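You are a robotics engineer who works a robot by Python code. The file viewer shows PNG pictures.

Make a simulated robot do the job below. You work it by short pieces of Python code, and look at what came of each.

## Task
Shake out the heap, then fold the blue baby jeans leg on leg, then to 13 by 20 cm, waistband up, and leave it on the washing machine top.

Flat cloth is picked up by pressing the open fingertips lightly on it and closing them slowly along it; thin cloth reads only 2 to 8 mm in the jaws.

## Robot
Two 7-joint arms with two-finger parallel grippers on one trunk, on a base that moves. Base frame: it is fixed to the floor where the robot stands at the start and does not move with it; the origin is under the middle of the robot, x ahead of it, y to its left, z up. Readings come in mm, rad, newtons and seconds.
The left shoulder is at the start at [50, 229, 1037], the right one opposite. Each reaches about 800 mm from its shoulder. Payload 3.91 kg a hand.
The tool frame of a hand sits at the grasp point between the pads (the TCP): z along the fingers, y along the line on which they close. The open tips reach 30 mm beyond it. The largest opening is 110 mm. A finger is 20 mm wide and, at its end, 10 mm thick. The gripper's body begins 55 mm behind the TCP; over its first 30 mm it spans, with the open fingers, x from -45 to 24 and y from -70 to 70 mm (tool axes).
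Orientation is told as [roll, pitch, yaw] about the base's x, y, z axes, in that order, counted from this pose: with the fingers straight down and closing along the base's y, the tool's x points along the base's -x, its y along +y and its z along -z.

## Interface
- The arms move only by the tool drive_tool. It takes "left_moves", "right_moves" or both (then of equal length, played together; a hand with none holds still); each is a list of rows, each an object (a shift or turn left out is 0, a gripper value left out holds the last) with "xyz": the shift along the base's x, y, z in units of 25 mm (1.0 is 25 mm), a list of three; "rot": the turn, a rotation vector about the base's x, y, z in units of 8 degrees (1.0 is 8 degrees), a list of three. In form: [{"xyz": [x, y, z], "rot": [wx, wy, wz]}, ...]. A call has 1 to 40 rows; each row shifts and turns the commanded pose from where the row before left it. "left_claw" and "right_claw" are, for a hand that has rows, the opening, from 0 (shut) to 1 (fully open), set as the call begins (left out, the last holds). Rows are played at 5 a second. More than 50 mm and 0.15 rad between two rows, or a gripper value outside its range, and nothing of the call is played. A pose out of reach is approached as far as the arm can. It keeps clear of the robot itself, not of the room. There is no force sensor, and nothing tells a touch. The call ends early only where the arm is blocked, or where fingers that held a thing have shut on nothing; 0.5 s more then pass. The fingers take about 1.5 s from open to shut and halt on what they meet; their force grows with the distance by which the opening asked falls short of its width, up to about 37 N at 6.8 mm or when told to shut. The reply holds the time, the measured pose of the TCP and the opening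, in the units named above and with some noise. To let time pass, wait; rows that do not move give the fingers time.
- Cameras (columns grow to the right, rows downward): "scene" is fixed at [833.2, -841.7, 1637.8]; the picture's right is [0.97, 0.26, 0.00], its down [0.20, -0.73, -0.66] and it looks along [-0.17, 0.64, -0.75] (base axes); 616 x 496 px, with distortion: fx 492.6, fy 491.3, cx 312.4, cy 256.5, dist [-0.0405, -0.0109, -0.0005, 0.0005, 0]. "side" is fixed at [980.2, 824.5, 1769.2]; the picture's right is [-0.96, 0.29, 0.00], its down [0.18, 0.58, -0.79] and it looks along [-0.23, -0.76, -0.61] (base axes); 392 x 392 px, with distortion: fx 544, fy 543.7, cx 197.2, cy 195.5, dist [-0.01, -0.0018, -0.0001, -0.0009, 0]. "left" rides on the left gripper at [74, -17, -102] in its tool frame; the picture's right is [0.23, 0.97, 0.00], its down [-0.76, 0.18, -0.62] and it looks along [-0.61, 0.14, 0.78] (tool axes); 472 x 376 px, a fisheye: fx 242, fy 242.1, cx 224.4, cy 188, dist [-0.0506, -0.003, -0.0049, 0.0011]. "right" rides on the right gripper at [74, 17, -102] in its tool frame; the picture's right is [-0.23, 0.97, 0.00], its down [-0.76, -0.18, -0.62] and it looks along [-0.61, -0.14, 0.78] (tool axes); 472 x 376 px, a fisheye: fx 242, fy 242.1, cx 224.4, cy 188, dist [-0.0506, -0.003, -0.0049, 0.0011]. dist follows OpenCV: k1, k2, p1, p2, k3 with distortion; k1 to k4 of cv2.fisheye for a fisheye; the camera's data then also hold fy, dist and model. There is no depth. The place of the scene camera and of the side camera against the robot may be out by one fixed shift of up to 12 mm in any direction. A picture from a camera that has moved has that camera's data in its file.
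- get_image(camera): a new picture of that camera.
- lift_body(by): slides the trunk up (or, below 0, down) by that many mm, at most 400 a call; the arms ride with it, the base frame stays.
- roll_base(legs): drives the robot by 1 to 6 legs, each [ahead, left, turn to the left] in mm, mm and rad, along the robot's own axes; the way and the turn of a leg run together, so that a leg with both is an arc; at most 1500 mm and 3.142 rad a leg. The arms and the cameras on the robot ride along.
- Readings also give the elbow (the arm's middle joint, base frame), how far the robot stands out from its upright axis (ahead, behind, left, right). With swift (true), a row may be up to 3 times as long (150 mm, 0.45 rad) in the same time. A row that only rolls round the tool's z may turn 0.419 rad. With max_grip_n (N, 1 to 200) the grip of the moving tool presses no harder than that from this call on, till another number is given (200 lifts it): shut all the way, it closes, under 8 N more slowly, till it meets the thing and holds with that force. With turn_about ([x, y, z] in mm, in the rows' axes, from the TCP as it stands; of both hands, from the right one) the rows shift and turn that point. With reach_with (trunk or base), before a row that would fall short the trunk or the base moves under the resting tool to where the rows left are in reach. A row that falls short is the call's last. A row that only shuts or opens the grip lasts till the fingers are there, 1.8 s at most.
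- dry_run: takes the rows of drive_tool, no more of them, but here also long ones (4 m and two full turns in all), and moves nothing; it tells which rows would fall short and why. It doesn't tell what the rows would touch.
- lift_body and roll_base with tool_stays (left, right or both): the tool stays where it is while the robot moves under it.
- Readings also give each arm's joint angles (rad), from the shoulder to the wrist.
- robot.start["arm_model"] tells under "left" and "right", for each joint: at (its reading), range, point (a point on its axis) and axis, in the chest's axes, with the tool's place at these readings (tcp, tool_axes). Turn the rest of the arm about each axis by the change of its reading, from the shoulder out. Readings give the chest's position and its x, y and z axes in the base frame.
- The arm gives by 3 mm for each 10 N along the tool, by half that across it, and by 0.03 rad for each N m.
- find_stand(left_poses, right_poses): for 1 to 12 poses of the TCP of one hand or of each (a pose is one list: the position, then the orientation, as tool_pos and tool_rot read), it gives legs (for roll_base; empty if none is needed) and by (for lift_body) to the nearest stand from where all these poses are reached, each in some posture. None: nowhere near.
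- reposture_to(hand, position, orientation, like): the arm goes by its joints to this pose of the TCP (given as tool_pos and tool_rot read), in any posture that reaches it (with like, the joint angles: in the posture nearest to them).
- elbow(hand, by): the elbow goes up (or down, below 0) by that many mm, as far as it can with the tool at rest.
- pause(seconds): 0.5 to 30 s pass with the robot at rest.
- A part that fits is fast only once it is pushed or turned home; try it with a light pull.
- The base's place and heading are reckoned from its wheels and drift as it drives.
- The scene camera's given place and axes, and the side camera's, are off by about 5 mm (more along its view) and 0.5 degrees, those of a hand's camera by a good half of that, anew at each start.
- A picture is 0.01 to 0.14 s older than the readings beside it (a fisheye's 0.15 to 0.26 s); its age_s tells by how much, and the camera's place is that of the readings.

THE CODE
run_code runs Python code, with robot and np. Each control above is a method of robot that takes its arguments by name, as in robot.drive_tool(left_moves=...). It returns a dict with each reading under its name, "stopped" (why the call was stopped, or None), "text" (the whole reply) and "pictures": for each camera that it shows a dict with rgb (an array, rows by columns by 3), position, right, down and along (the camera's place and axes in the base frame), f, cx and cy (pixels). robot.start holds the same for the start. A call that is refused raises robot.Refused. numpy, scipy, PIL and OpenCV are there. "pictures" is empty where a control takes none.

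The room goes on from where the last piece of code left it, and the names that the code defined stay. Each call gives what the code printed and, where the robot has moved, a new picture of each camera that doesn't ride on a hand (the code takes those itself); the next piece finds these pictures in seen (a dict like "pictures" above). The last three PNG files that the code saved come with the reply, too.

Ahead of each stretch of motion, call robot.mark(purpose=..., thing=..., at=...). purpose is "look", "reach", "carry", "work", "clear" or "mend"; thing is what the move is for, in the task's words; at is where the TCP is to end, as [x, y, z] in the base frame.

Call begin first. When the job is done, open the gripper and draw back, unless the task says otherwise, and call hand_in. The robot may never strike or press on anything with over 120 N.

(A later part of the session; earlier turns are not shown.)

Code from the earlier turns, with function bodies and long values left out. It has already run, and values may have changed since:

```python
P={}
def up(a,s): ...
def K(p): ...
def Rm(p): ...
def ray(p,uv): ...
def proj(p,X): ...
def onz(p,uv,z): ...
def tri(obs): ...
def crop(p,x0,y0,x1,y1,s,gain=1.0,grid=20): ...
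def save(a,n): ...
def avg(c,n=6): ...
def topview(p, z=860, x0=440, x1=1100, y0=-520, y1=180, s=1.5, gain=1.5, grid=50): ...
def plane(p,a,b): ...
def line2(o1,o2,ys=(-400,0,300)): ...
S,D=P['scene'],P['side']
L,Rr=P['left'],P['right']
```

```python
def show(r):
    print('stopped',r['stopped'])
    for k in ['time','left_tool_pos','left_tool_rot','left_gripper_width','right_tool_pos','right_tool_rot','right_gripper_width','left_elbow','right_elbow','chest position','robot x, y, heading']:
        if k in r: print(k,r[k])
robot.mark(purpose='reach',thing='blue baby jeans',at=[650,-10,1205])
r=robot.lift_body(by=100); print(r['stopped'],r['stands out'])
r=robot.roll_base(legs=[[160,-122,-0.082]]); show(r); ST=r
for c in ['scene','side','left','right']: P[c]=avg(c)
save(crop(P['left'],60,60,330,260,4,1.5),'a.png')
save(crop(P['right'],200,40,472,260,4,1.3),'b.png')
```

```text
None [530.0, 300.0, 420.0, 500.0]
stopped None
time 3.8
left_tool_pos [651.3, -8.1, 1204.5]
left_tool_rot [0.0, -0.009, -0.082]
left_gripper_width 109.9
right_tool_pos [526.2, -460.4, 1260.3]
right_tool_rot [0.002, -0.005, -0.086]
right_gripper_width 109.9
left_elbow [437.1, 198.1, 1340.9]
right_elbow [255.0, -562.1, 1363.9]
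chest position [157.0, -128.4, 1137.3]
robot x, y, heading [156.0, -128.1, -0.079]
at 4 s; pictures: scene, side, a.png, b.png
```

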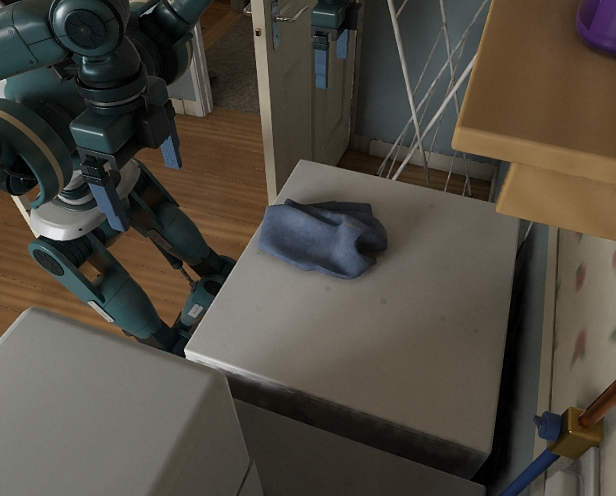

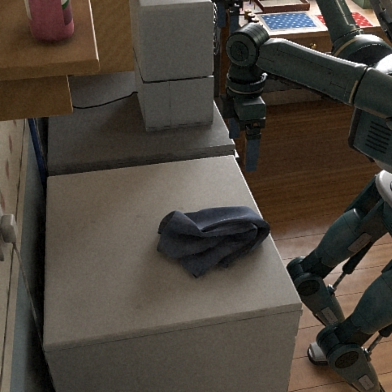

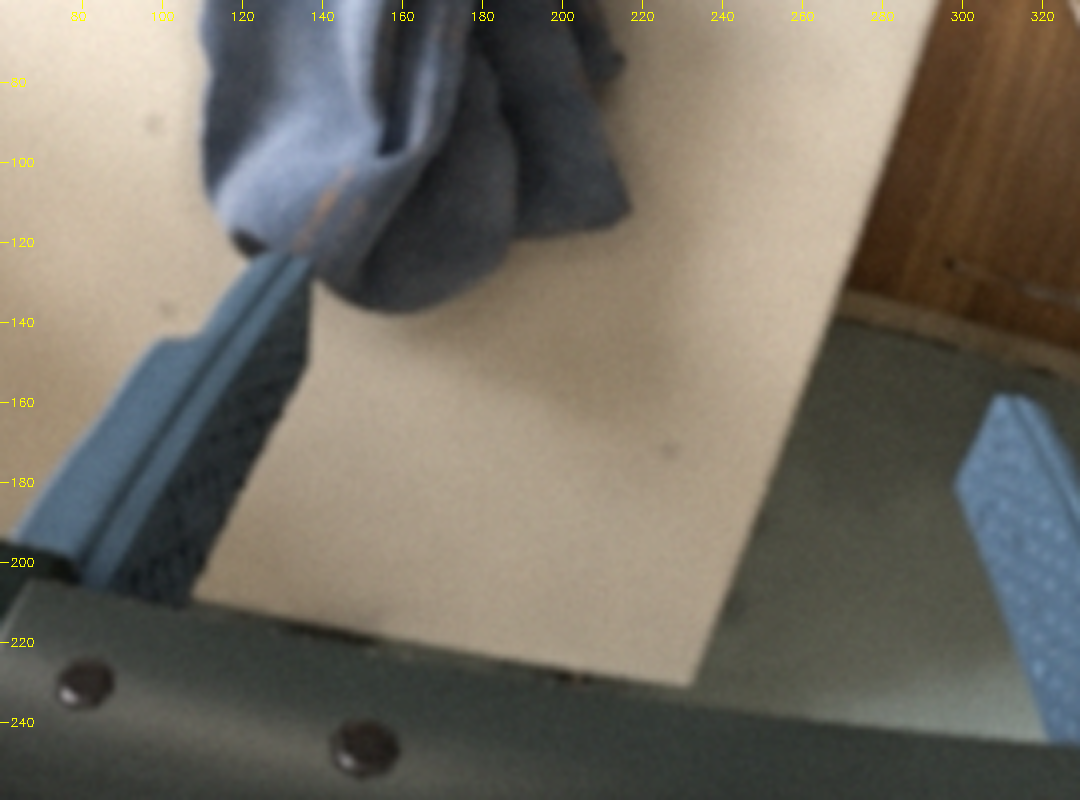

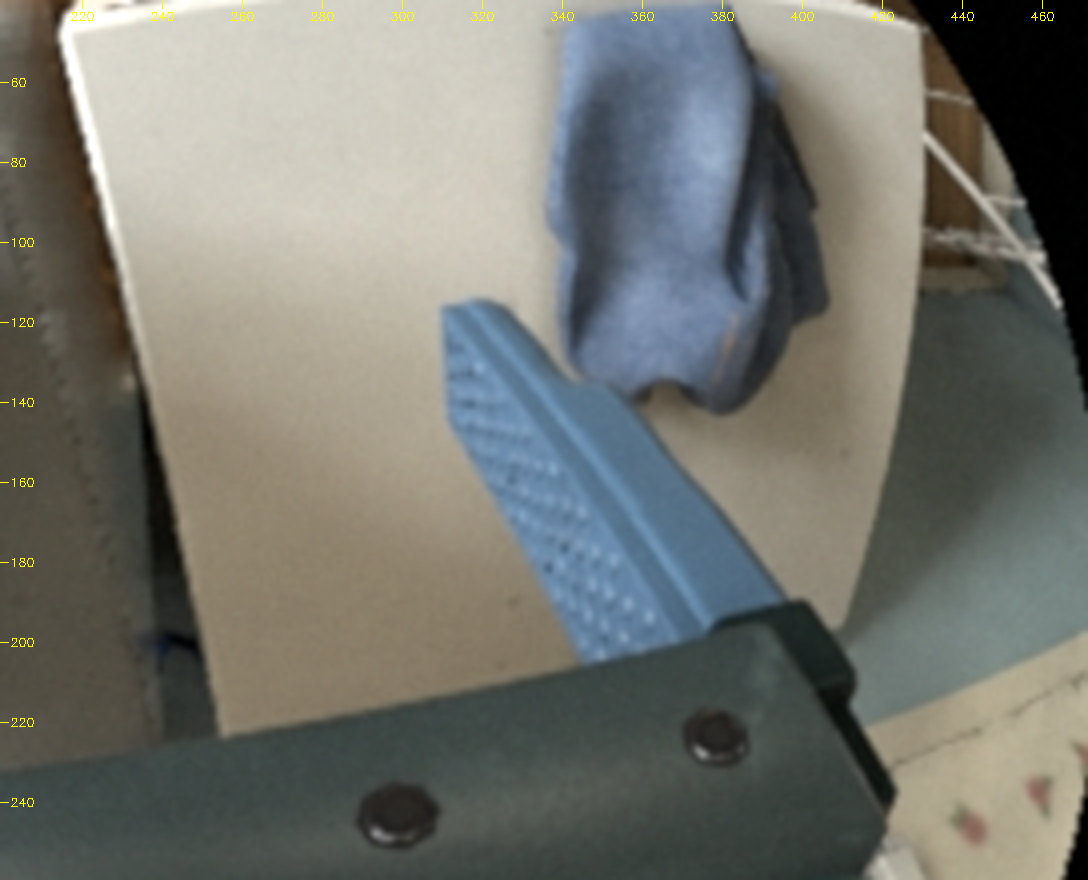

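```python
P1=dict(P)
for c in ['scene','side','left','right']: P[c]=avg(c,16)
def enh(p,x0,y0,x1,y1,s,g=0.6,grid=20):
    q=dict(p); a=p['rgb'].astype(float)/255
    q['rgb']=(np.clip(a*1.5,0,1)**g*255).astype(np.uint8); return crop(q,x0,y0,x1,y1,s,1.0,grid)
save(enh(P['left'],85,0,245,150,7,0.8),'a.png')
save(np.hstack([crop(P['scene'],60,130,200,250,4,1.5),crop(P['scene'],260,0,400,120,4,1.5)]),'b.png')
save(crop(P['left'],0,0,472,376,2.5,1.3,40),'c.png')
```

```text
at 4 s; pictures: a.png, b.png, c.png
```

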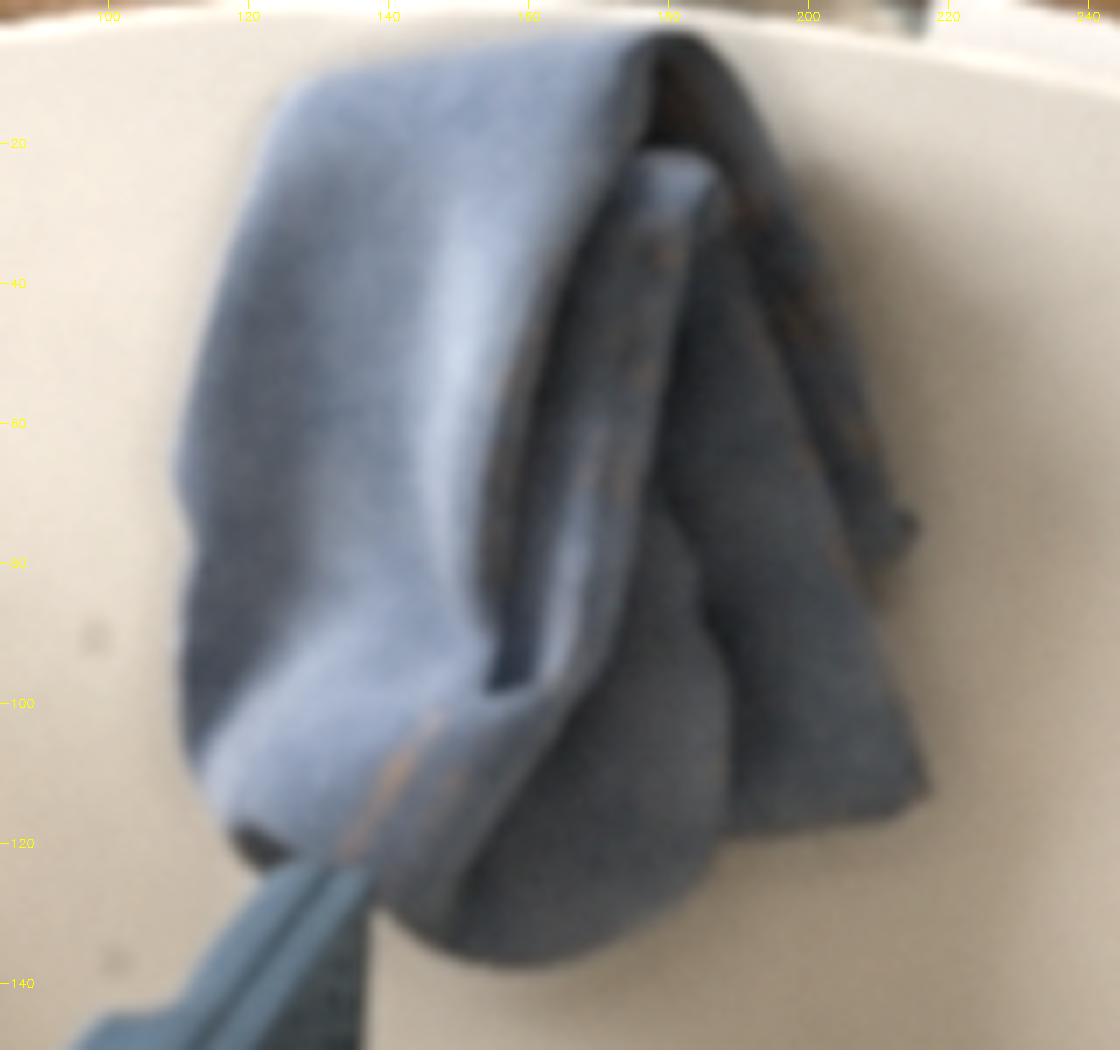

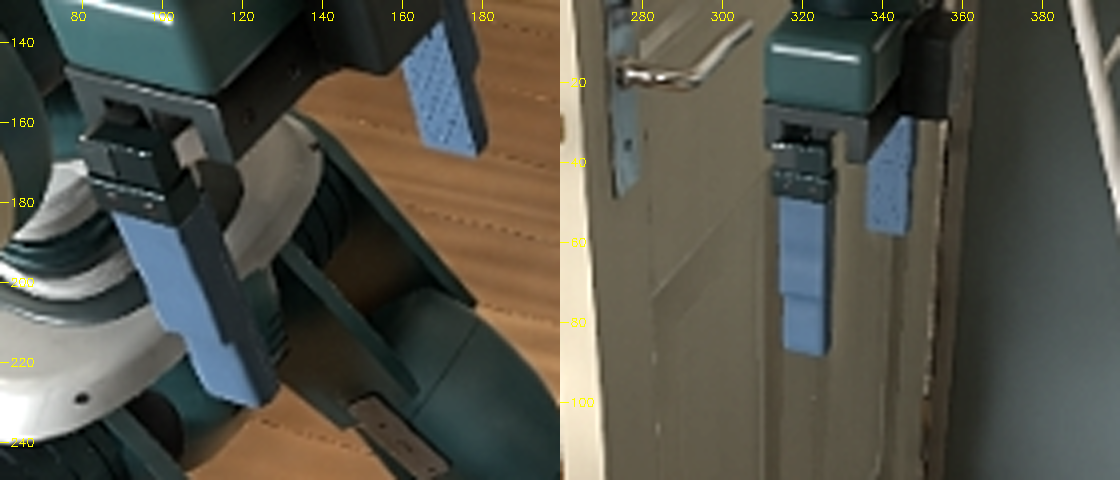

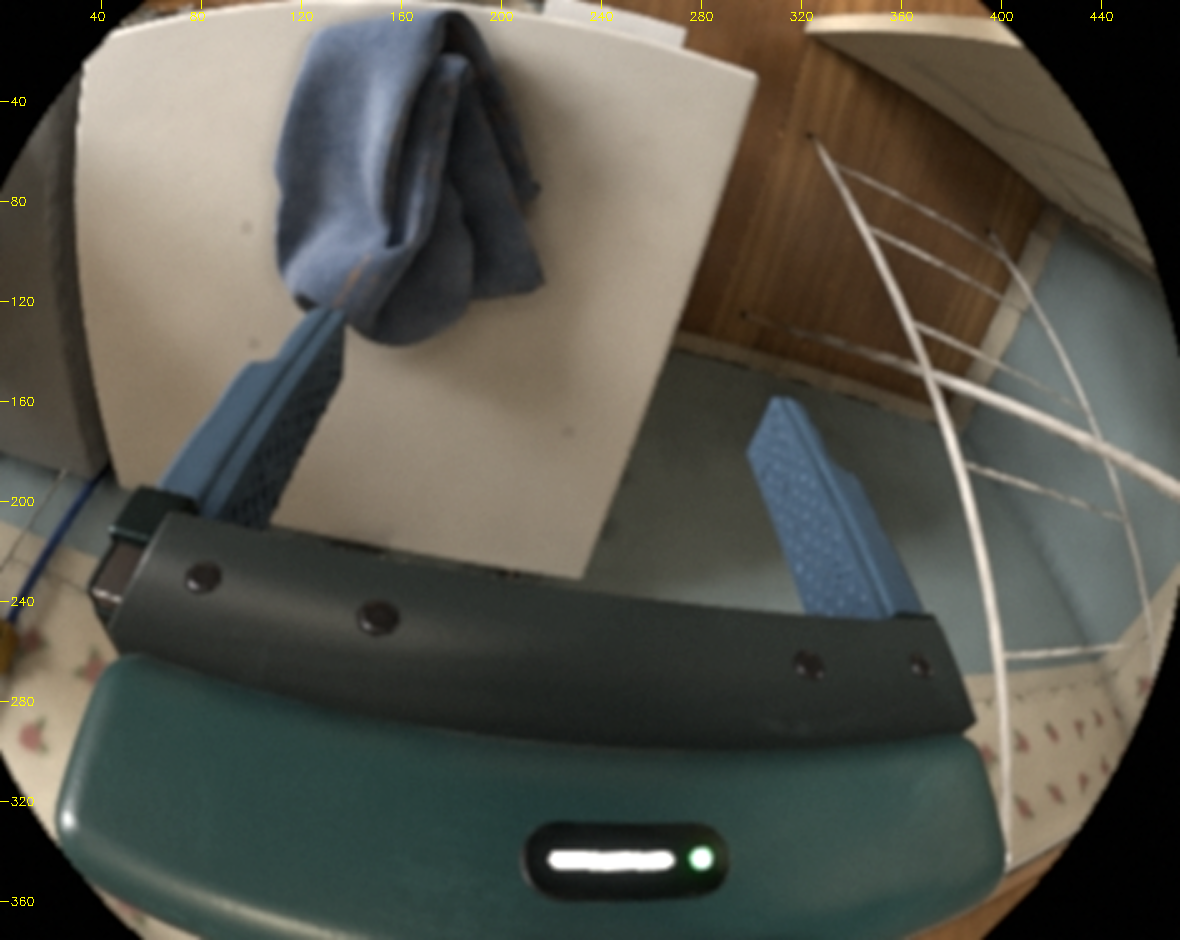

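```python
from scipy.optimize import least_squares
from scipy.spatial.transform import Rotation as Rot
from scipy import ndimage as ndi
def blob(p,uv,r=4):
    g=p['rgb'].astype(float).mean(2); d=ndi.gaussian_filter(g,5)-ndi.gaussian_filter(g,1.0)
    u,v=int(round(uv[0])),int(round(uv[1])); w=d[v-r:v+r+1,u-r:u+r+1]; m=np.clip(w-0.5*w.max(),0,None)
    cy,cx=ndi.center_of_mass(m); return (round(u-r+cx,2),round(v-r+cy,2))
R0=np.diag([-1.,1,-1])
def Rtool(rpy): return Rot.from_euler('xyz',rpy).as_matrix()@R0
obs={'s1':{'scene':(328,288),'side':(181,208),'left':(98,90.5)},
's2':{'scene':(384,301),'side':(138,216),'left':(101,136.5)},
's3':{'scene':(432,206),'side':(138,306.5),'left':(227,172),'right':(411,152.5)},
's4':{'scene':(443,319),'side':(93,221),'right':(328,189.5)},
's5':{'scene':(475.5,331),'side':(69,222.5)}}
for k in obs:
    for c in obs[k]: obs[k][c]=blob(P[c],obs[k][c],3)
print(obs)
obs['FL']={'scene':(301,159.5),'side':(301.5,302.5),'left':(301.5,29),'right':(429,46)}
obs['FR']={'scene':(184.5,350),'side':(234,155.5),'right':(215,48)}
tips=[]
for h,sg,uv in [('right',-1,(119.5,228)),('right',1,(172.5,166.5)),('left',-1,(321,86.5)),('left',1,(341.5,57))]:
    X=np.array(ST[h+'_tool_pos'])+Rtool(ST[h+'_tool_rot'])@[0,sg*60,30]; tips.append((X,uv)); print(proj(P['scene'],X),uv)
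def adj(p,v):
    q=dict(p); R=Rot.from_rotvec(v[3:]).as_matrix(); q['position']=p['position']+v[:3]
    for k in('right','down','along'): q[k]=R@p[k]
    return q
names=list(obs); cams=['scene','side','left','right']
X0=np.array([onz(P['scene'],obs[k]['scene'],860)[0][:2] for k in names])
def res(x):
    C={c:adj(P[c],x[6*i:6*i+6]) for i,c in enumerate(cams)}; sh=x[24:27]; z=x[27]; X=x[28:].reshape(-1,2); r=[]
    for k,xy in zip(names,X):
        for c,uv in obs[k].items(): r+=list((proj(C[c],[*xy,z])[0]-uv)/(0.4 if k[0]=='s' else 1.2))
    for Xt,uv in tips: r+=list((proj(C['scene'],Xt)[0]-uv)/2.5)
    for i in range(2): r+=list((x[6*i:6*i+3]-sh)/4)+list(x[6*i+3:6*i+6]/0.006)
    for i in range(2,4): r+=list(x[6*i:6*i+3]/3)+list(x[6*i+3:6*i+6]/0.006)
    r+=list(sh/9); return np.array(r)
sol=least_squares(res,np.r_[np.zeros(27),858,X0.ravel()],x_scale='jac'); x=sol.x
np.set_printoptions(precision=3,suppress=True,linewidth=160)
print(x[:24].reshape(4,6),x[24:28],dict(zip(names,x[28:].reshape(-1,2).round(1).tolist())),sol.cost, np.sqrt(np.diag(np.linalg.inv(sol.jac.T@sol.jac)))[27])
CAL={'scene':x[0:6].copy(),'side':x[6:12].copy()}; ZT=x[27]; LM=dict(zip(names,x[28:].reshape(-1,2)))
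C={c:adj(P[c],x[6*i:6*i+6]) for i,c in enumerate(cams)}
```

```text
scipy/ndimage/_measurements.py:1550: RuntimeWarning: invalid value encountered in scalar divide
  results = [sum_labels(input * grids[dir].astype(float), labels, index) / normalizer
{'s1': {'scene': (np.float64(327.2), np.float64(288.6)), 'side': (np.float64(nan), np.float64(nan)), 'left': (np.float64(97.89), np.float64(90.61))}, 's2': {'scene': (np.float64(383.43), np.float64(300.93)), 'side': (np.float64(137.7), np.float64(215.57)), 'left': (np.float64(100.93), np.float64(136.42))}, 's3': {'scene': (np.float64(431.48), np.float64(205.55)), 'side': (np.float64(137.46), np.float64(306.4)), 'left': (np.float64(226.85), np.float64(172.29)), 'right': (np.float64(410.23), np.float64(152.96))}, 's4': {'scene': (np.float64(442.5), np.float64(318.22)), 'side': (np.float64(92.61), np.float64(221.16)), 'right': (np.float64(328.11), np.float64(189.82))}, 's5': {'scene': (np.float64(475.19), np.float64(330.32)), 'side': (np.float64(67.87), np.float64(222.98))}}
[[123.69114292 234.69970829]] (119.5, 228)
[[176.71020182 172.20981659]] (172.5, 166.5)
[[324.06926687  92.83814178]] (321, 86.5)
[[344.07954383  62.29755743]] (341.5, 57)
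Traceback (most recent call last):
  File "code9", line 38, in <module>
    sol=least_squares(res,np.r_[np.zeros(27),858,X0.ravel()],x_scale='jac'); x=sol.x
ValueError: Residuals are not finite in the initial point.
at 4 s; pictures: none, as the robot has not moved
```

```python
obs['s1']['side']=(180.3,207.8)
sol=least_squares(res,np.r_[np.zeros(27),858,X0.ravel()],x_scale='jac'); x=sol.x
np.set_printoptions(precision=3,suppress=True,linewidth=160)
print(x[:24].reshape(4,6),x[24:28],dict(zip(names,x[28:].reshape(-1,2).round(1).tolist())),sol.cost, np.sqrt(np.diag(np.linalg.inv(sol.jac.T@sol.jac)))[27])
CAL={'scene':x[0:6].copy(),'side':x[6:12].copy()}; ZT=x[27]; LM=dict(zip(names,x[28:].reshape(-1,2)))
C={c:adj(P[c],x[6*i:6*i+6]) for i,c in enumerate(cams)}
S,D,L,Rr=[C[c] for c in cams]
print('peak', tri([(S,(366,229)),(D,(175,210)),(Rr,(376,141))]))
print('flybottom', tri([(S,(344,222)),(L,(147,101)),(Rr,(384,118))]))
print('cornerA', tri([(S,(376,260)),(D,(158,232))]))
print('cornerB', tri([(S,(386,248)),(D,(157,249))]))
print('hem1', tri([(S,(369,204)),(D,(196,277)),(L,(217,112))]))
print('hem2', tri([(S,(335,201)),(D,(226,267)),(L,(215,74))]))
print('crotch', tri([(S,(337,225)),(L,(156,98)),(Rr,(386,114))]))
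save(enh(P['scene'],300,190,400,290,10,0.8,10),'a.png');save(enh(P['side'],145,195,245,285,10,0.7,10),'b.png');save(enh(P['right'],325,70,425,160,10,1.0,10),'c.png')
```

```text
[[ 7.798 -6.785 -2.714 -0.002  0.001 -0.001]
 [ 6.805 -7.087 -6.589  0.004 -0.001  0.004]
 [-0.837  1.172  0.424  0.002  0.001 -0.004]
 [ 1.826  0.089 -1.788 -0.002 -0.    -0.001]] [  6.645  -6.312  -4.233 855.79 ] {'s1': [713.6, -264.2], 's2': [826.6, -265.6], 's3': [889.1, 34.0], 's4': [942.3, -276.6], 's5': [1004.0, -288.3], 'FL': [545.5, 122.7], 'FR': [494.5, -466.0]} 7.780418589119862 2.9279437392985943
peak (array([ 758.5, -163.5,  937.1]), [7.2, 6.6, 3.3])
flybottom (array([ 714.1, -131.3,  916.6]), [1.3, 1.1, 1.8])
cornerA (array([ 794.3, -175. ,  867.8]), [0.3, 0.3])
cornerB (array([ 808.4, -127.1,  857.5]), [0.2, 0.2])
hem1 (array([746.2,  -6.7, 862.4]), [2.5, 0.7, 2.0])
hem2 (array([669.4, -19. , 862.6]), [2.4, 1.2, 3.0])
crotch (array([ 706.6, -121.2,  904.1]), [10.4, 5.6, 5.7])
at 4 s; pictures: a.png, b.png, c.png
```

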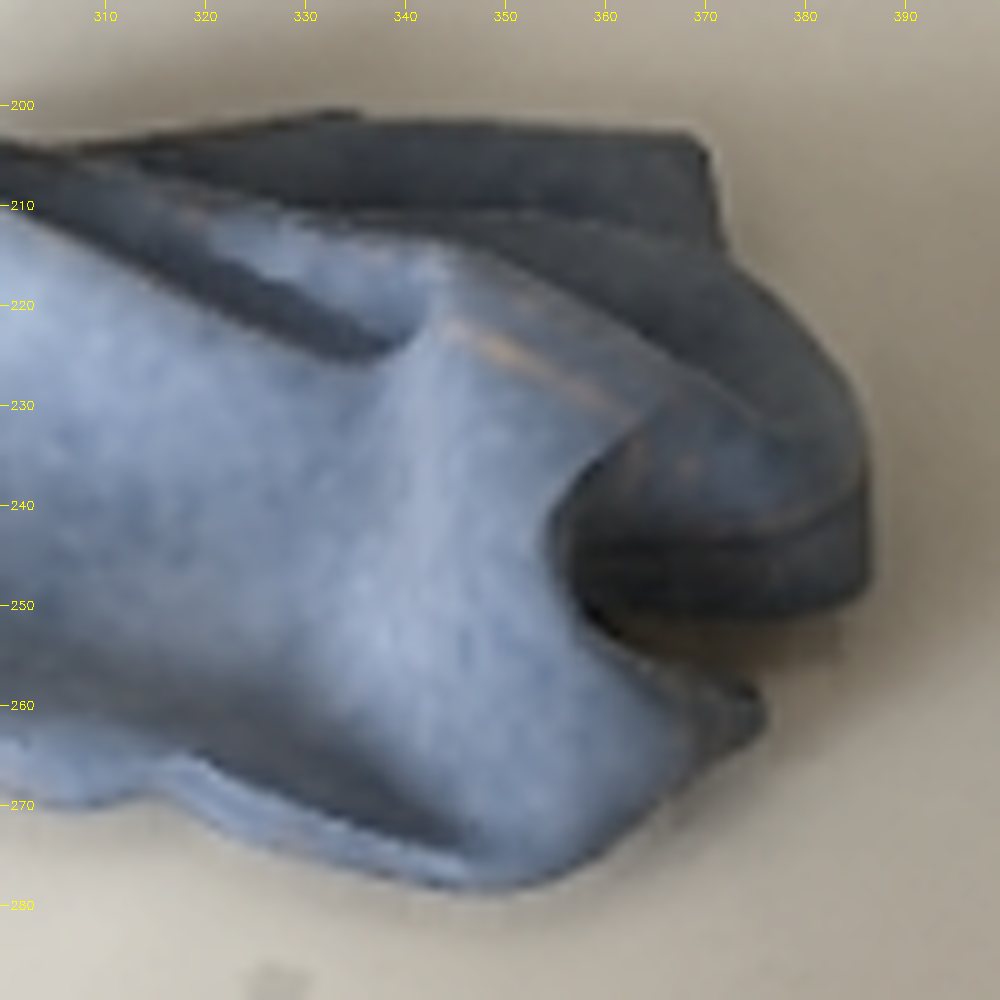

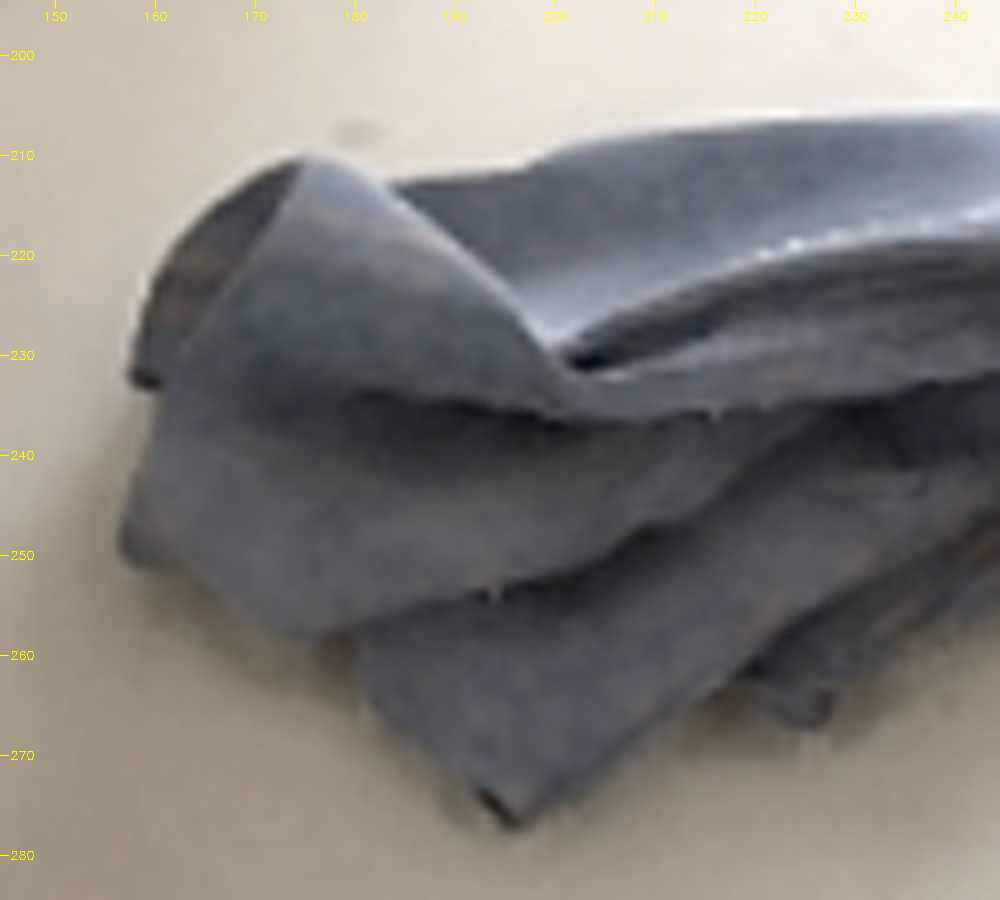

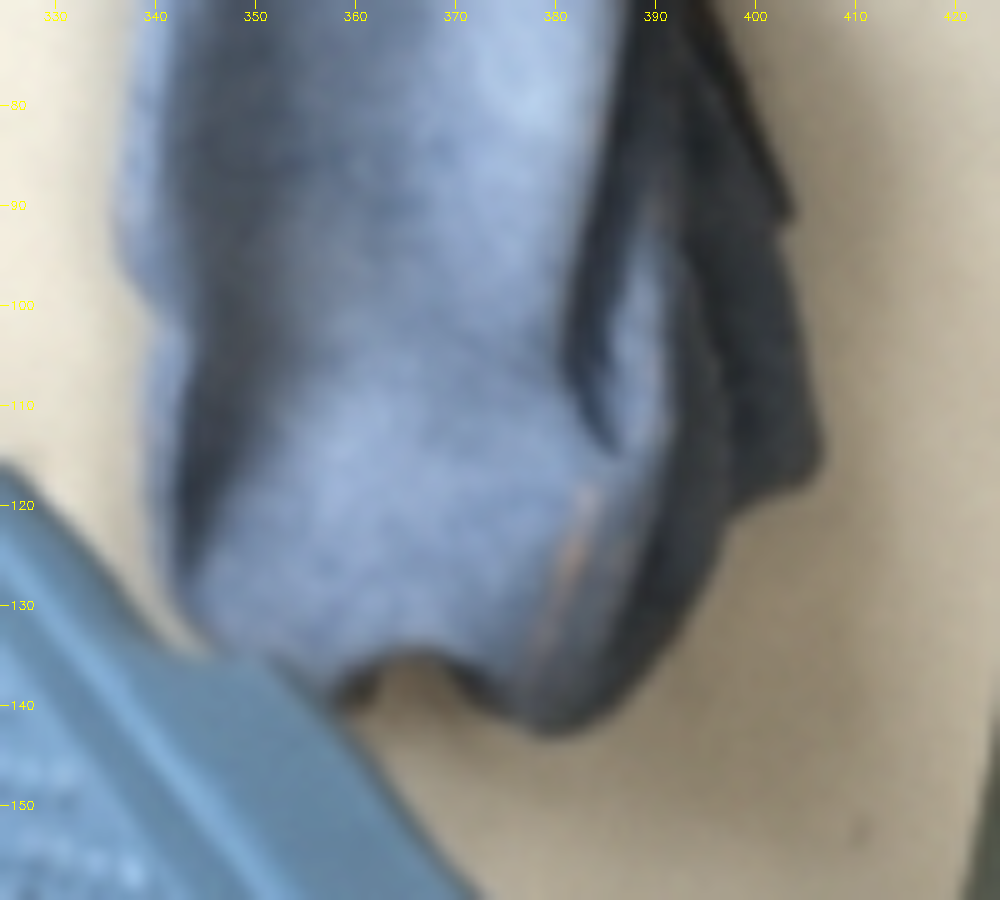

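```python
def pdist(uv,poly):
    poly=np.array(poly,float); a=poly[:-1]; b=poly[1:]; t=np.clip(((uv-a)*(b-a)).sum(1)/((b-a)**2).sum(1),0,1)
    return np.linalg.norm(a+t[:,None]*(b-a)-uv,axis=1).min()
def along_ray(p,uv,others,zr=(850,960)):
    zs=np.arange(*zr,1.0); X=np.array([onz(p,uv,z)[0] for z in zs])
    e=np.array([[pdist(proj(q,x)[0],poly) for q,poly in others] for x in X]); i=(e**2).sum(1).argmin(); return X[i].round(),e[i].round(1)
sidepoly=[(158,233),(158,227),(160,221),(165,216),(170,212),(174,210),(172,217),(168,224),(163,230),(160,237),(159,242)]
rpoly=[(362,139),(358,140),(360,137),(364,135),(368,135),(371,137),(374,140),(378,143),(382,143)]
for uv in [(375,258),(370,257),(364,255),(359,251),(356,247),(354,242),(356,238),(360,234),(366,229)]:
    print(uv,along_ray(S,uv,[(D,sidepoly),(Rr,rpoly)]))
print('B?',tri([(S,(371,215)),(D,(173,258)),(L,(186,123))]))
print('tuck',tri([(S,(385,236)),(D,(159,241)),(L,(149,134))]))
for uv in [(376,263),(368,268),(360,275),(350,279),(335,277),(320,270)]: print('side edge',uv,onz(S,uv,858).round())
save(crop(P['side'],270,200,392,392,6,1.8),'a.png')
for uv,y in [((287,270),-300),((338,325),0)]:
    d=ray(D,uv)[0]; print('knee',(D['position']+d*(y-D['position'][1])/d[1]).round())
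```

```text
(375, 258) (array([ 791., -166.,  863.]), array([0.6, 0.9]))
(370, 257) (array([ 781., -172.,  870.]), array([0.6, 0.7]))
(364, 255) (array([ 771., -194.,  897.]), array([0.3, 0.4]))
(359, 251) (array([ 760., -195.,  907.]), array([0.4, 0.9]))
(356, 247) (array([ 752., -186.,  907.]), array([0. , 0.3]))
(354, 242) (array([ 747., -185.,  920.]), array([0.8, 0.5]))
(356, 238) (array([ 750., -178.,  925.]), array([0.5, 0.4]))
(360, 234) (array([ 756., -170.,  930.]), array([0.3, 0.1]))
(366, 229) (array([ 765., -160.,  936.]), array([0.3, 0.2]))
B? (array([771.3, -63.7, 880. ]), [10.0, 12.8, 3.5])
tuck (array([ 800.1, -129.3,  886.7]), [6.4, 5.5, 8.8])
side edge (376, 263) [[ 795. -175.  858.]]
side edge (368, 268) [[ 782. -192.  858.]]
side edge (360, 275) [[ 770. -215.  858.]]
side edge (350, 279) [[ 752. -230.  858.]]
side edge (335, 277) [[ 722. -233.  858.]]
side edge (320, 270) [[ 688. -223.  858.]]
knee [ 350. -300.  483.]
knee [338.   0. 557.]
at 4 s; pictures: a.png
```

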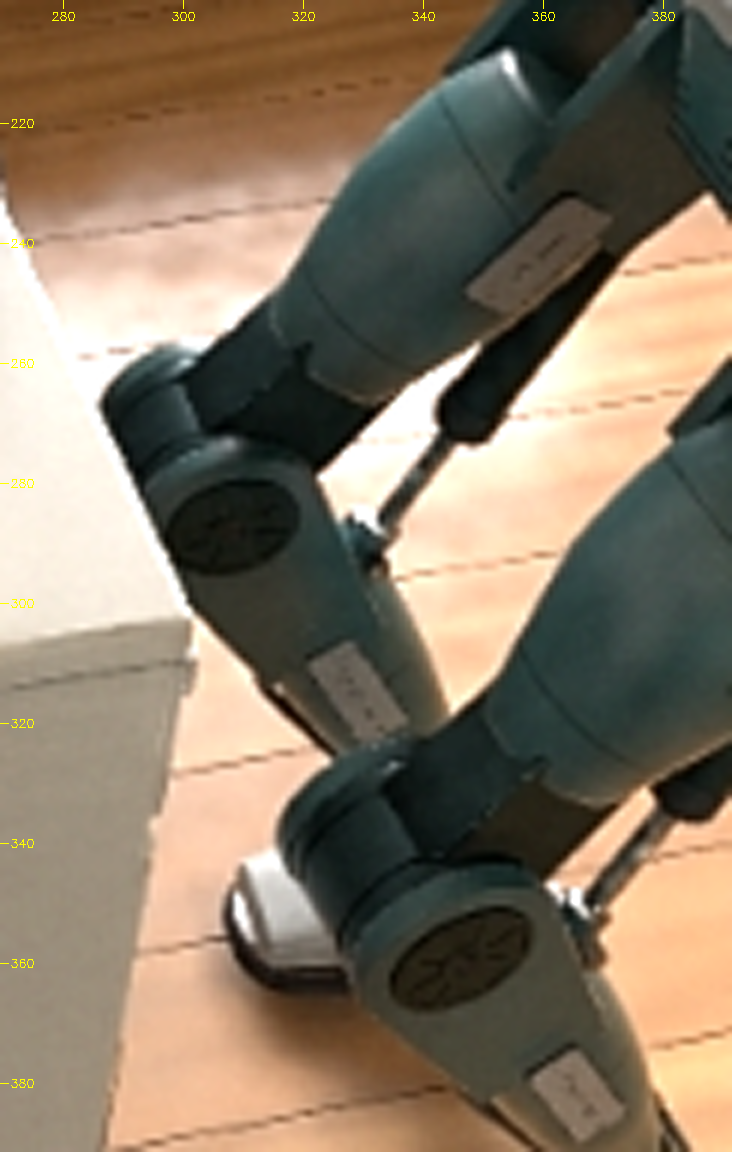

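```python
from scipy.interpolate import PchipInterpolator, CubicSpline
from scipy.spatial.transform import RotationSpline, Slerp
HD=-0.084; RM=Rot.from_euler('z',HD).as_matrix(); OM=np.array([156.,-128,0])
def M(u,v,z): return OM+RM@np.array([u,v,0.])+[0,0,z]
def toM(X): X=np.array(X,float); return (X-OM)@RM
def ori(pitch=0,roll=0,yaw=0,spin=0):
    # machine frame, degrees: spin about the vertical, then fingers forward by pitch, then toward +v by roll, then yaw
    return Rot.from_matrix(RM)*Rot.from_euler('z',yaw,degrees=True)*Rot.from_euler('x',roll,degrees=True)*Rot.from_euler('y',-pitch,degrees=True)*Rot.from_euler('z',spin,degrees=True)
CMD={h:(np.array(ST[h+'_tool_pos'],float),Rot.from_euler('xyz',ST[h+'_tool_rot'])) for h in('left','right')}
def sync(r,hs=('left','right')):
    for h in hs: CMD[h]=(np.array(r[h+'_tool_pos'],float),Rot.from_euler('xyz',r[h+'_tool_rot']))
def rows_of(start,poses):
    out=[];p,R=start
    for q,Q in poses:
        out.append({'xyz':((np.array(q)-p)/25).tolist(),'rot':(np.degrees((Q*R.inv()).as_rotvec())/8).tolist()}); p,R=np.array(q,float),Q
    return out
def path(start,wps,ease=True):
    # wps: (row index, pos, rot); smooth curve through them
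    t=[0]+[w[0] for w in wps]; X=np.array([start[0]]+[w[1] for w in wps],float); Rs=[start[1]]+[w[2] for w in wps]
    V=np.array([(Q*start[1].inv()).as_rotvec() for Q in Rs]); Y=np.c_[X,V]
    from scipy.interpolate import CubicHermiteSpline
    d=PchipInterpolator(t,Y).derivative()(t)
    if ease: d[0]*=0.3; d[-1]*=0.2
    f=CubicHermiteSpline(t,Y,d)
    return [(f(i)[:3],Rot.from_rotvec(f(i)[3:])*start[1]) for i in range(1,t[-1]+1)]
def chk(rows): return round(max(np.linalg.norm(r['xyz'])*25 for r in rows),1),round(max(np.radians(np.linalg.norm(r['rot'])*8) for r in rows),3)
def dry(left=None,right=None):
    kw={}
    if left: kw['left_moves']=rows_of(CMD['left'],left)
    if right: kw['right_moves']=rows_of(CMD['right'],right)
    r=robot.dry_run(**kw); print(r['text']); return r
def go(left=None,right=None,**kw):
    global ST
    if left: kw['left_moves']=rows_of(CMD['left'],left)
    if right: kw['right_moves']=rows_of(CMD['right'],right)
    r=robot.drive_tool(**kw); ST=r
    for h,ps in(('left',left),('right',right)):
        if ps:
            CMD[h]=(np.array(ps[-1][0],float),ps[-1][1])
            e=np.array(r[h+'_tool_pos'])-CMD[h][0]; er=(Rot.from_euler('xyz',r[h+'_tool_rot'])*CMD[h][1].inv()).magnitude()
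            print(h,'M',toM(r[h+'_tool_pos']).round(1),'err',e.round(1),round(er,3),'w',r[h+'_gripper_width'],'elbow',toM(r[h+'_elbow']).round())
    print('stopped',r['stopped'],'t',r['time'],'chest',r['chest position']); return r
# far = right, near = left, laid toward the right
print('A: far=right')
dry(left=[(M(480,150,1100),ori(20)),(M(480,150,1100),ori(20)),(M(400,60,1200),ori(40)),(M(400,0,1320),ori(40)),(M(400,190,1250),ori(35,20)),(M(400,0,1050),ori(30,30)),(M(400,-170,910),ori(30,35))],
    right=[(M(625,-15,990),ori(12,0,45)),(M(625,-15,890),ori(12,0,45)),(M(615,0,1300),ori(55)),(M(615,0,1320),ori(55)),(M(615,190,1250),ori(55,25)),(M(615,0,1050),ori(50,30)),(M(615,-170,910),ori(45,35))])
print('B: far=left')
dry(right=[(M(400,-250,1150),ori(20)),(M(400,-250,1150),ori(20)),(M(400,-60,1200),ori(40)),(M(400,0,1320),ori(40)),(M(400,-190,1250),ori(35,-20)),(M(400,0,1050),ori(30,-30)),(M(400,170,910),ori(30,-35))],
    left=[(M(625,-15,990),ori(15,0,0,45)),(M(625,-15,890),ori(15,0,0,45)),(M(615,0,1300),ori(55)),(M(615,0,1320),ori(55)),(M(615,-190,1250),ori(55,-25)),(M(615,0,1050),ori(50,-30)),(M(615,170,910),ori(45,-35))])
```

```text
A: far=right
left hand would fall short: row 7 (row 7: joint 2, 6 at its end (1 is at the shoulder); short by 66.0 mm and 0.035 rad; no clear posture reaches the last pose from here; it does with the base -71.0 mm ahead and -71.0 to the left; it does with the tool turned by [-0.436, 0.192, -0.209] rad about the base axes; with reach_with the robot looks for a place from which the rows are in reach)
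right hand would fall short: row 1, 2, 3, 4, 5, 6, 7 (row 1: joint 1, 2 at its end (1 is at the shoulder); short by 217.0 mm and 0.384 rad; another posture of the arm reaches the last pose; with reach_with the robot looks for a place from which the rows are in reach)
B: far=left
right hand would fall short: row 3, 4, 5, 6, 7 (row 3: joint 2 at its end (1 is at the shoulder); short by 25.0 mm and 0.035 rad; no clear posture reaches the last pose from here; it does with the base 0.0 mm ahead and 100.0 to the left; it does with the tool turned by [0.471, 0.105, 0.209] rad about the base axes; with reach_with the robot looks for a place from which the rows are in reach)
at 4 s; pictures: scene, side
```

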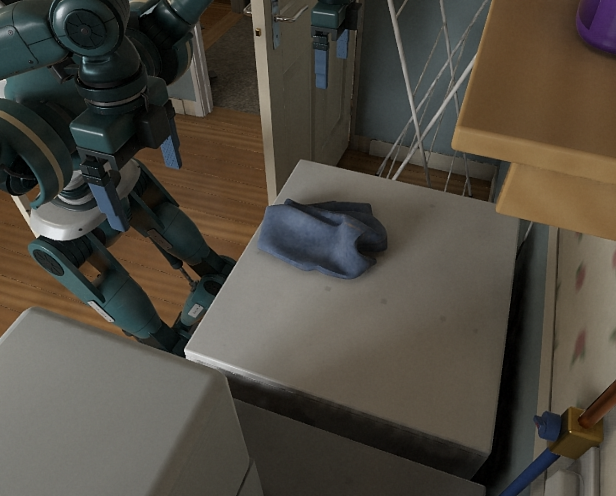

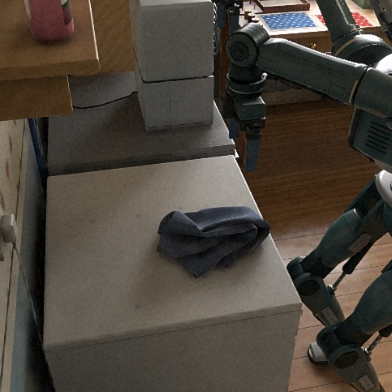

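```python
def MS(u,v,z): return M(u-80,v-40,z-60)
print('lay, spin +90'); dry(left=[(MS(600,150,1300),ori(40,0,0,90)),(MS(740,150,1240),ori(60,0,0,90)),(MS(560,150,1050),ori(45,0,0,90)),(MS(385,150,905),ori(25,0,0,90))])
print('lay, spin -90'); dry(left=[(MS(600,150,1300),ori(40,0,0,-90)),(MS(740,150,1240),ori(60,0,0,-90)),(MS(560,150,1050),ori(45,0,0,-90)),(MS(385,150,905),ori(25,0,0,-90))])
print('far fold'); dry(left=[(MS(710,-65,950),ori(30,0,-10)),(MS(710,-65,880),ori(30,0,-10)),(MS(710,60,1010),ori(30,-10,0)),(MS(710,185,895),ori(25,-25,0))])
print('near fold mirrored'); dry(left=[(MS(420,145,950),ori(0)),(MS(420,145,885),ori(0)),(MS(420,20,1010),ori(0)),(MS(420,-105,895),ori(0))])
print('last fold'); dry(left=[(MS(400,125,950),ori(0,0,0,-90)),(MS(400,125,885),ori(0,0,0,-90)),(MS(580,125,1060),ori(10,0,0,-90)),(MS(760,125,900),ori(20,0,0,-90))])
AM=robot.start['arm_model']
def fk(h,q):
    m=AM[h]; R=np.eye(3); t=np.zeros(3); pts=[]
    for i in range(7):
        p=np.array(m['point'][i]); a=np.array(m['axis'][i]); a=a/np.linalg.norm(a); pts.append(R@p+t)
        Ri=Rot.from_rotvec(a*(q[i]-m['at'][i])).as_matrix(); t=R@(p-Ri@p)+t; R=R@Ri
    return R@np.array(m['tcp'])+t, R@np.array(m['tool_axes']).T, pts
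def ik(h,pos,R,q0,chest=None,w=0.02):
    ch=np.array(ST['chest position'] if chest is None else chest); A=np.array(ST['chest axes']).T
    p=A.T@(np.array(pos)-ch); Rt=A.T@R.as_matrix()@R0; rg=np.array(AM[h]['range'])
    def f(q):
        x,Q,_=fk(h,q); return np.r_[(x-p)/100,Rot.from_matrix(Q@Rt.T).as_rotvec()*2,w*(q-q0)]
    s=least_squares(f,np.clip(q0,rg[:,0]+.06,rg[:,1]-.06),bounds=(rg[:,0]+.05,rg[:,1]-.05))
    x,Q,pts=fk(h,s.x); return s.x.round(2),round(float(np.linalg.norm(x-p)),1),toM(A@pts[3]+ch).round()
for h in('left','right'):
    print(h,ST[h+'_joint angles'],ik(h,CMD[h][0],CMD[h][1],np.array(ST[h+'_joint angles'])))
```

```text
lay, spin +90
every row is in reach
lay, spin -90
left hand would fall short: row 1, 2, 3 (row 1: joint 7 at its end (1 is at the shoulder); short by 31.0 mm and 0.733 rad; another posture of the arm reaches the last pose; with reach_with the robot looks for a place from which the rows are in reach)
far fold
every row is in reach
near fold mirrored
every row is in reach
last fold
left hand would fall short: row 1, 3, 4 (row 1: joint 7 at its end (1 is at the shoulder); short by 20.0 mm and 0.087 rad; another posture of the arm reaches the last pose; with reach_with the robot looks for a place from which the rows are in reach)
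left [2.393, 0.452, -2.046, 1.321, -0.867, 1.7, -2.403] (array([ 2.39,  0.45, -2.05,  1.32, -0.87,  1.7 , -2.4 ]), 0.0, array([ 253.,  348., 1341.]))
right [-0.29, 2.421, 0.717, 1.515, -0.756, 1.806, -2.649] (array([-0.29,  2.42,  0.72,  1.51, -0.76,  1.81, -2.65]), 0.0, array([ 135., -424., 1364.]))
at 4 s; pictures: scene, side
```

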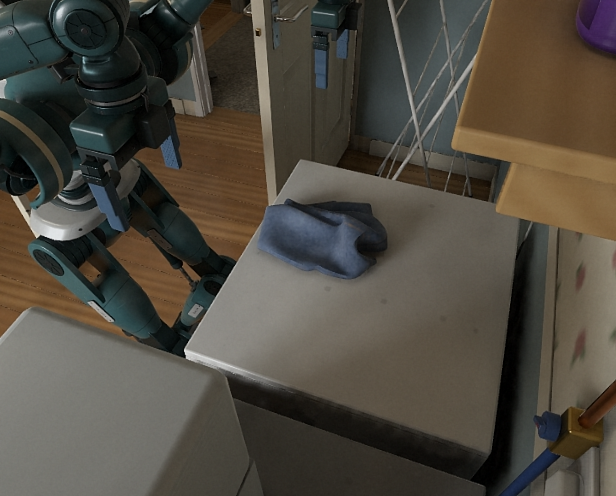

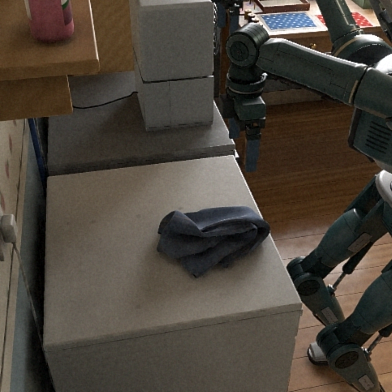

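```python
CH=M(80,40,1197)
seq=[('hoverA',M(620,-15,1020),ori(0,0,0,45)),('hold',M(600,-50,1300),ori(40,0,0,90)),('laystart',M(740,-50,1240),ori(60,0,0,90)),('mid',M(560,-50,1050),ori(45,0,0,90)),('layend',M(385,-50,905),ori(25,0,0,90)),('pinch',M(420,-65,885),ori(0)),('rel',M(420,185,895),ori(0)),('last',M(400,125,885),ori(0,0,0,90))]
for q0 in ([1.6,.5,-1.8,1.0,-.9,1.6,2.6],[1.6,.5,-1.8,1.0,2.2,-1.6,0],[1.2,.3,-1.0,1.0,-1.8,1.3,-2.0],[1.2,.3,-1.0,1.0,1.3,-1.3,0]):
    q=np.array(q0); print('---')
    for n,p,R in seq:
        q,e,el=ik('right',p,R,q,CH); print(n,q,e,el)
qa=np.array(ST['right_joint angles'])
def lin(qa,qb,ch):
    A=np.array(ST['chest axes']).T
    for s in np.linspace(0,1,9):
        x,Q,pts=fk('right',qa+(qb-qa)*s); print(round(s,2),'tcp',toM(A@x+ch).round(),'wrist',toM(A@pts[5]+ch).round(),'elbow',toM(A@pts[3]+ch).round())
for q0 in ([1.6,.5,-1.8,1.0,-.9,1.6,2.6],[1.6,.5,-1.8,1.0,2.2,-1.6,0],[1.9,.5,-2.2,1.0,-.9,1.6,-2.8]):
    qb=ik('right',*seq[0][1:],np.array(q0),CH)[0]; print(qb); lin(qa,qb,CH)
```

```text
---
hoverA [ 2.09  0.01 -2.52  1.19 -0.57  1.1   2.95] 4.4 [ 408. -179. 1337.]
hold [ 2.77  0.24 -2.39  1.62 -1.    0.94  2.55] 0.0 [ 254. -248. 1476.]
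laystart [ 2.3   0.28 -2.23  1.43 -1.86  0.82  2.95] 0.1 [ 365. -258. 1389.]
mid [ 1.28  0.58 -1.31  2.15 -2.52  1.68  2.95] 0.1 [ 390. -342. 1124.]
layend [ 0.58  0.53 -1.22  2.42 -2.8   1.94  2.95] 0.0 [ 288. -330.  970.]
pinch [-0.09 -0.13  0.04  2.22 -2.81  1.96  2.95] 48.2 [ 122. -151.  889.]
rel [ 0.07 -0.35 -0.35  1.75 -2.81  1.7   2.95] 78.3 [168. -76. 910.]
last [ 0.72 -0.06 -1.18  1.7  -2.44  1.96  2.95] 2.9 [ 339. -153.  970.]
---
hoverA [ 1.78  0.24 -1.87  1.24  1.85 -1.41  0.16] 0.0 [ 431. -244. 1254.]
hold [ 2.29  0.48 -1.7   1.62  1.58 -1.45 -0.43] 0.0 [ 346. -313. 1382.]
laystart [ 2.06  0.39 -1.85  1.43  1.06 -1.06 -0.31] 0.0 [ 393. -289. 1330.]
mid [ 1.91  0.54 -1.97  2.15  0.88 -1.31  0.21] 0.0 [ 393. -333. 1280.]
layend [ 1.58  0.44 -2.11  2.42  0.76 -1.44  0.58] 0.0 [ 418. -306. 1188.]
pinch [ 1.4   0.63 -1.82  2.1   1.27 -1.35  1.53] 0.0 [ 388. -355. 1148.]
rel [ 1.35 -0.18 -1.71  1.44  1.37 -1.44  1.65] 0.0 [ 423. -113. 1128.]
last [ 1.43 -0.02 -1.83  1.71  1.39 -1.33  0.19] 0.0 [ 436. -164. 1149.]
---
hoverA [ 1.54  0.27 -1.48  1.24 -1.62  1.64 -2.95] 0.3 [ 435. -251. 1190.]
hold [ 2.89  0.18 -2.5   1.95 -1.57  0.65 -2.95] 30.2 [ 224. -233. 1490.]
laystart [ 2.45  0.14 -2.52  1.53 -1.96  0.61 -2.95] 8.2 [ 340. -220. 1424.]
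mid [ 2.38  0.2  -2.48  2.15 -2.15  0.83 -2.54] 0.0 [ 353. -237. 1408.]
layend [ 2.    0.08 -2.46  2.42 -2.32  1.04 -2.16] 0.0 [ 419. -202. 1310.]
pinch [ 1.83  0.43 -2.3   2.1  -1.68  0.92 -1.52] 0.0 [ 413. -303. 1259.]
rel [ 1.66 -0.27 -2.02  1.43 -1.41  1.12 -1.49] 0.0 [ 423.  -87. 1213.]
last [ 1.68 -0.11 -2.06  1.71 -1.53  1.06 -2.93] 0.0 [ 436. -136. 1220.]
---
hoverA [ 1.38  0.23 -1.2   1.24  1.28 -1.81  0.16] 0.0 [ 432. -241. 1145.]
hold [ 1.85  0.41 -1.11  1.62  1.19 -1.86 -0.5 ] 0.0 [ 408. -295. 1286.]
laystart [ 1.69  0.39 -1.29  1.43  0.74 -1.34 -0.55] 0.0 [ 422. -289. 1236.]
mid [ 1.4   0.6  -1.43  2.15  0.69 -1.62 -0.11] 0.0 [ 394. -348. 1153.]
layend [ 1.07  0.59 -1.66  2.42  0.59 -1.75  0.2 ] 0.0 [ 365. -345. 1065.]
pinch [ 0.81  0.59 -1.18  2.1   1.   -1.8   1.32] 0.0 [ 330. -346. 1018.]
rel [ 0.94 -0.21 -1.31  1.44  0.89 -1.81  1.47] 0.0 [ 375. -106. 1025.]
last [ 1.09  0.02 -1.51  1.71  1.09 -1.67  0.08] 0.0 [ 405. -175. 1053.]
[ 2.09  0.01 -2.52  1.19 -0.57  1.1   2.95]
0.0 tcp [ 476. -260. 1320.] wrist [ 474. -260. 1510.] elbow [ 214. -384. 1424.]
0.12 tcp [ 456. -388. 1290.] wrist [ 430. -444. 1469.] elbow [ 148. -450. 1364.]
0.25 tcp [ 454. -446. 1202.] wrist [ 411. -555. 1351.] elbow [ 127. -490. 1274.]
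0.38 tcp [ 492. -413. 1103.] wrist [ 452. -563. 1213.] elbow [ 160. -498. 1185.]
0.5 tcp [ 544. -303. 1039.] wrist [ 535. -474. 1120.] elbow [ 234. -474. 1130.]
0.62 tcp [ 574. -162. 1015.] wrist [ 607. -330. 1096.] elbow [ 323. -422. 1127.]
0.75 tcp [ 573.  -47. 1003.] wrist [ 639. -185. 1116.] elbow [ 395. -351. 1174.]
0.88 tcp [578.   2. 993.] wrist [ 638.  -79. 1154.] elbow [ 426. -267. 1253.]
1.0 tcp [ 624.  -19. 1021.] wrist [ 631.  -23. 1210.] elbow [ 408. -180. 1336.]
[ 1.78  0.24 -1.87  1.24  1.85 -1.41  0.16]
0.0 tcp [ 476. -260. 1320.] wrist [ 474. -260. 1510.] elbow [ 214. -384. 1424.]
0.12 tcp [ 501. -311. 1345.] wrist [ 433. -421. 1484.] elbow [ 155. -445. 1372.]
0.25 tcp [ 538. -396. 1373.] wrist [ 407. -532. 1396.] elbow [ 129. -484. 1293.]
0.38 tcp [ 592. -490. 1340.] wrist [ 430. -568. 1280.] elbow [ 145. -499. 1210.]
0.5 tcp [ 678. -508. 1236.] wrist [ 496. -524. 1185.] elbow [ 200. -487. 1146.]
0.62 tcp [ 763. -397. 1123.] wrist [ 575. -416. 1141.] elbow [ 277. -451. 1118.]
0.75 tcp [ 780. -211. 1049.] wrist [ 629. -274. 1147.] elbow [ 354. -394. 1133.]
0.88 tcp [ 713.  -62. 1017.] wrist [ 641. -130. 1179.] elbow [ 410. -323. 1183.]
1.0 tcp [ 619.  -14. 1021.] wrist [ 619.  -14. 1211.] elbow [ 431. -244. 1254.]
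[ 1.64  0.27 -1.64  1.24 -1.49  1.54 -2.95]
0.0 tcp [ 476. -260. 1320.] wrist [ 474. -260. 1510.] elbow [ 214. -384. 1424.]
0.12 tcp [ 458. -386. 1301.] wrist [ 434. -416. 1487.] elbow [ 158. -444. 1373.]
0.25 tcp [ 444. -464. 1229.] wrist [ 409. -526. 1405.] elbow [ 131. -483. 1297.]
0.38 tcp [ 460. -475. 1132.] wrist [ 426. -568. 1294.] elbow [ 144. -499. 1214.]
0.5 tcp [ 505. -419. 1048.] wrist [ 486. -535. 1198.] elbow [ 193. -489. 1147.]
0.62 tcp [ 556. -317. 1000.] wrist [ 564. -438. 1146.] elbow [ 266. -455. 1111.]
0.75 tcp [ 593. -197.  989.] wrist [ 624. -300. 1146.] elbow [ 342. -401. 1115.]
0.88 tcp [611. -91. 998.] wrist [ 643. -150. 1176.] elbow [ 403. -331. 1154.]
1.0 tcp [ 621.  -15. 1020.] wrist [ 620.  -16. 1210.] elbow [ 434. -252. 1216.]
at 4 s; pictures: none, as the robot has not moved
```

```python
A_=RM
def boxd(p):
    lo=np.array([345,-850,850.]);hi=np.array([620,-485,1265.]); return np.linalg.norm(np.maximum(np.maximum(lo-p,p-hi),0))
def evalpath(qa,qb,ch):
    X=[];cl=1e9;ch_cl=1e9
    for s in np.linspace(0,1,25):
        x,Q,pts=fk('right',qa+(qb-qa)*s); T=lambda p:toM(A_@p+ch); X.append(T(x))
        e,w=T(pts[3]),T(pts[5]); tip=T(x+Q[:,2]*30)
        for k in np.linspace(0,1,6): cl=min(cl,boxd(e+(w-e)*k)-55,boxd(w+(tip-w)*k)-90)
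    X=np.array(X); d=X[-1]-X[0]; t=np.clip((X-X[0])@d/max(d@d,1e-6),0,1); dev=np.linalg.norm(X-X[0]-t[:,None]*d,axis=1).max()
    return round(cl),round(dev),round(min(X[0,2],X[-1,2])-X[:,2].min()),X[:,0].min().round()
ch=M(0,0,1197); out=[]
for u in (280,330,380):
  for v in (-250,-180,-100):
    for z in (1020,1100,1180):
      for q0 in ([2.0,.5,-2.0,2.0,-1.2,1.4,-2.2],[1.4,.5,-1.5,2.0,-1.8,1.5,-1.8]):
        qb,e,el=ik('right',M(u,v,z),ori(0),np.array(q0),ch)
        if e<2: out.append((evalpath(qa,qb,ch),(u,v,z),qb))
out.sort(key=lambda o:-o[0][0])
for o in out[:14]: print(o)
```

```text
((-10, 157, 1, np.float64(280.0)), (280, -250, 1180), array([ 1.89,  1.16, -1.2 ,  2.29, -1.01,  1.96, -1.88]))
((-16, 164, 0, np.float64(280.0)), (280, -180, 1180), array([ 1.85,  0.89, -1.16,  2.28, -1.01,  1.9 , -1.62]))
((-19, 170, 0, np.float64(281.0)), (280, -250, 1180), array([ 2.43,  1.18, -1.8 ,  2.29, -0.96,  1.78, -2.  ]))
((-20, 157, 0, np.float64(279.0)), (280, -250, 1100), array([ 1.65,  1.25, -1.24,  2.44, -1.24,  1.81, -1.91]))
((-24, 166, 0, np.float64(280.0)), (280, -180, 1180), array([ 2.44,  0.92, -1.81,  2.28, -0.89,  1.6 , -1.84]))
((-28, 171, 0, np.float64(280.0)), (280, -180, 1100), array([ 1.67,  0.95, -1.27,  2.42, -1.24,  1.78, -1.63]))
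((-30, 174, 0, np.float64(278.0)), (280, -250, 1100), array([ 2.28,  1.25, -1.92,  2.44, -1.18,  1.62, -1.98]))
((-32, 180, 10, np.float64(298.0)), (330, -250, 1180), array([ 1.86,  1.09, -1.27,  2.13, -1.13,  1.96, -1.98]))
((-34, 153, 0, np.float64(280.0)), (280, -100, 1180), array([ 2.41,  0.63, -1.78,  2.19, -0.84,  1.46, -1.69]))
((-35, 166, 0, np.float64(278.0)), (280, -100, 1180), array([ 1.87,  0.59, -1.21,  2.19, -1.04,  1.83, -1.43]))
((-37, 172, 0, np.float64(280.0)), (280, -180, 1100), array([ 2.29,  0.94, -1.93,  2.42, -1.12,  1.44, -1.77]))
((-41, 179, 0, np.float64(305.0)), (330, -250, 1100), array([ 1.62,  1.16, -1.27,  2.26, -1.33,  1.83, -2.  ]))
((-41, 188, 9, np.float64(299.0)), (330, -250, 1180), array([ 2.38,  1.09, -1.86,  2.13, -1.03,  1.74, -2.1 ]))
((-41, 183, 13, np.float64(311.0)), (330, -180, 1180), array([ 1.8 ,  0.85, -1.19,  2.12, -1.13,  1.94, -1.75]))
at 4 s; pictures: none, as the robot has not moved
```

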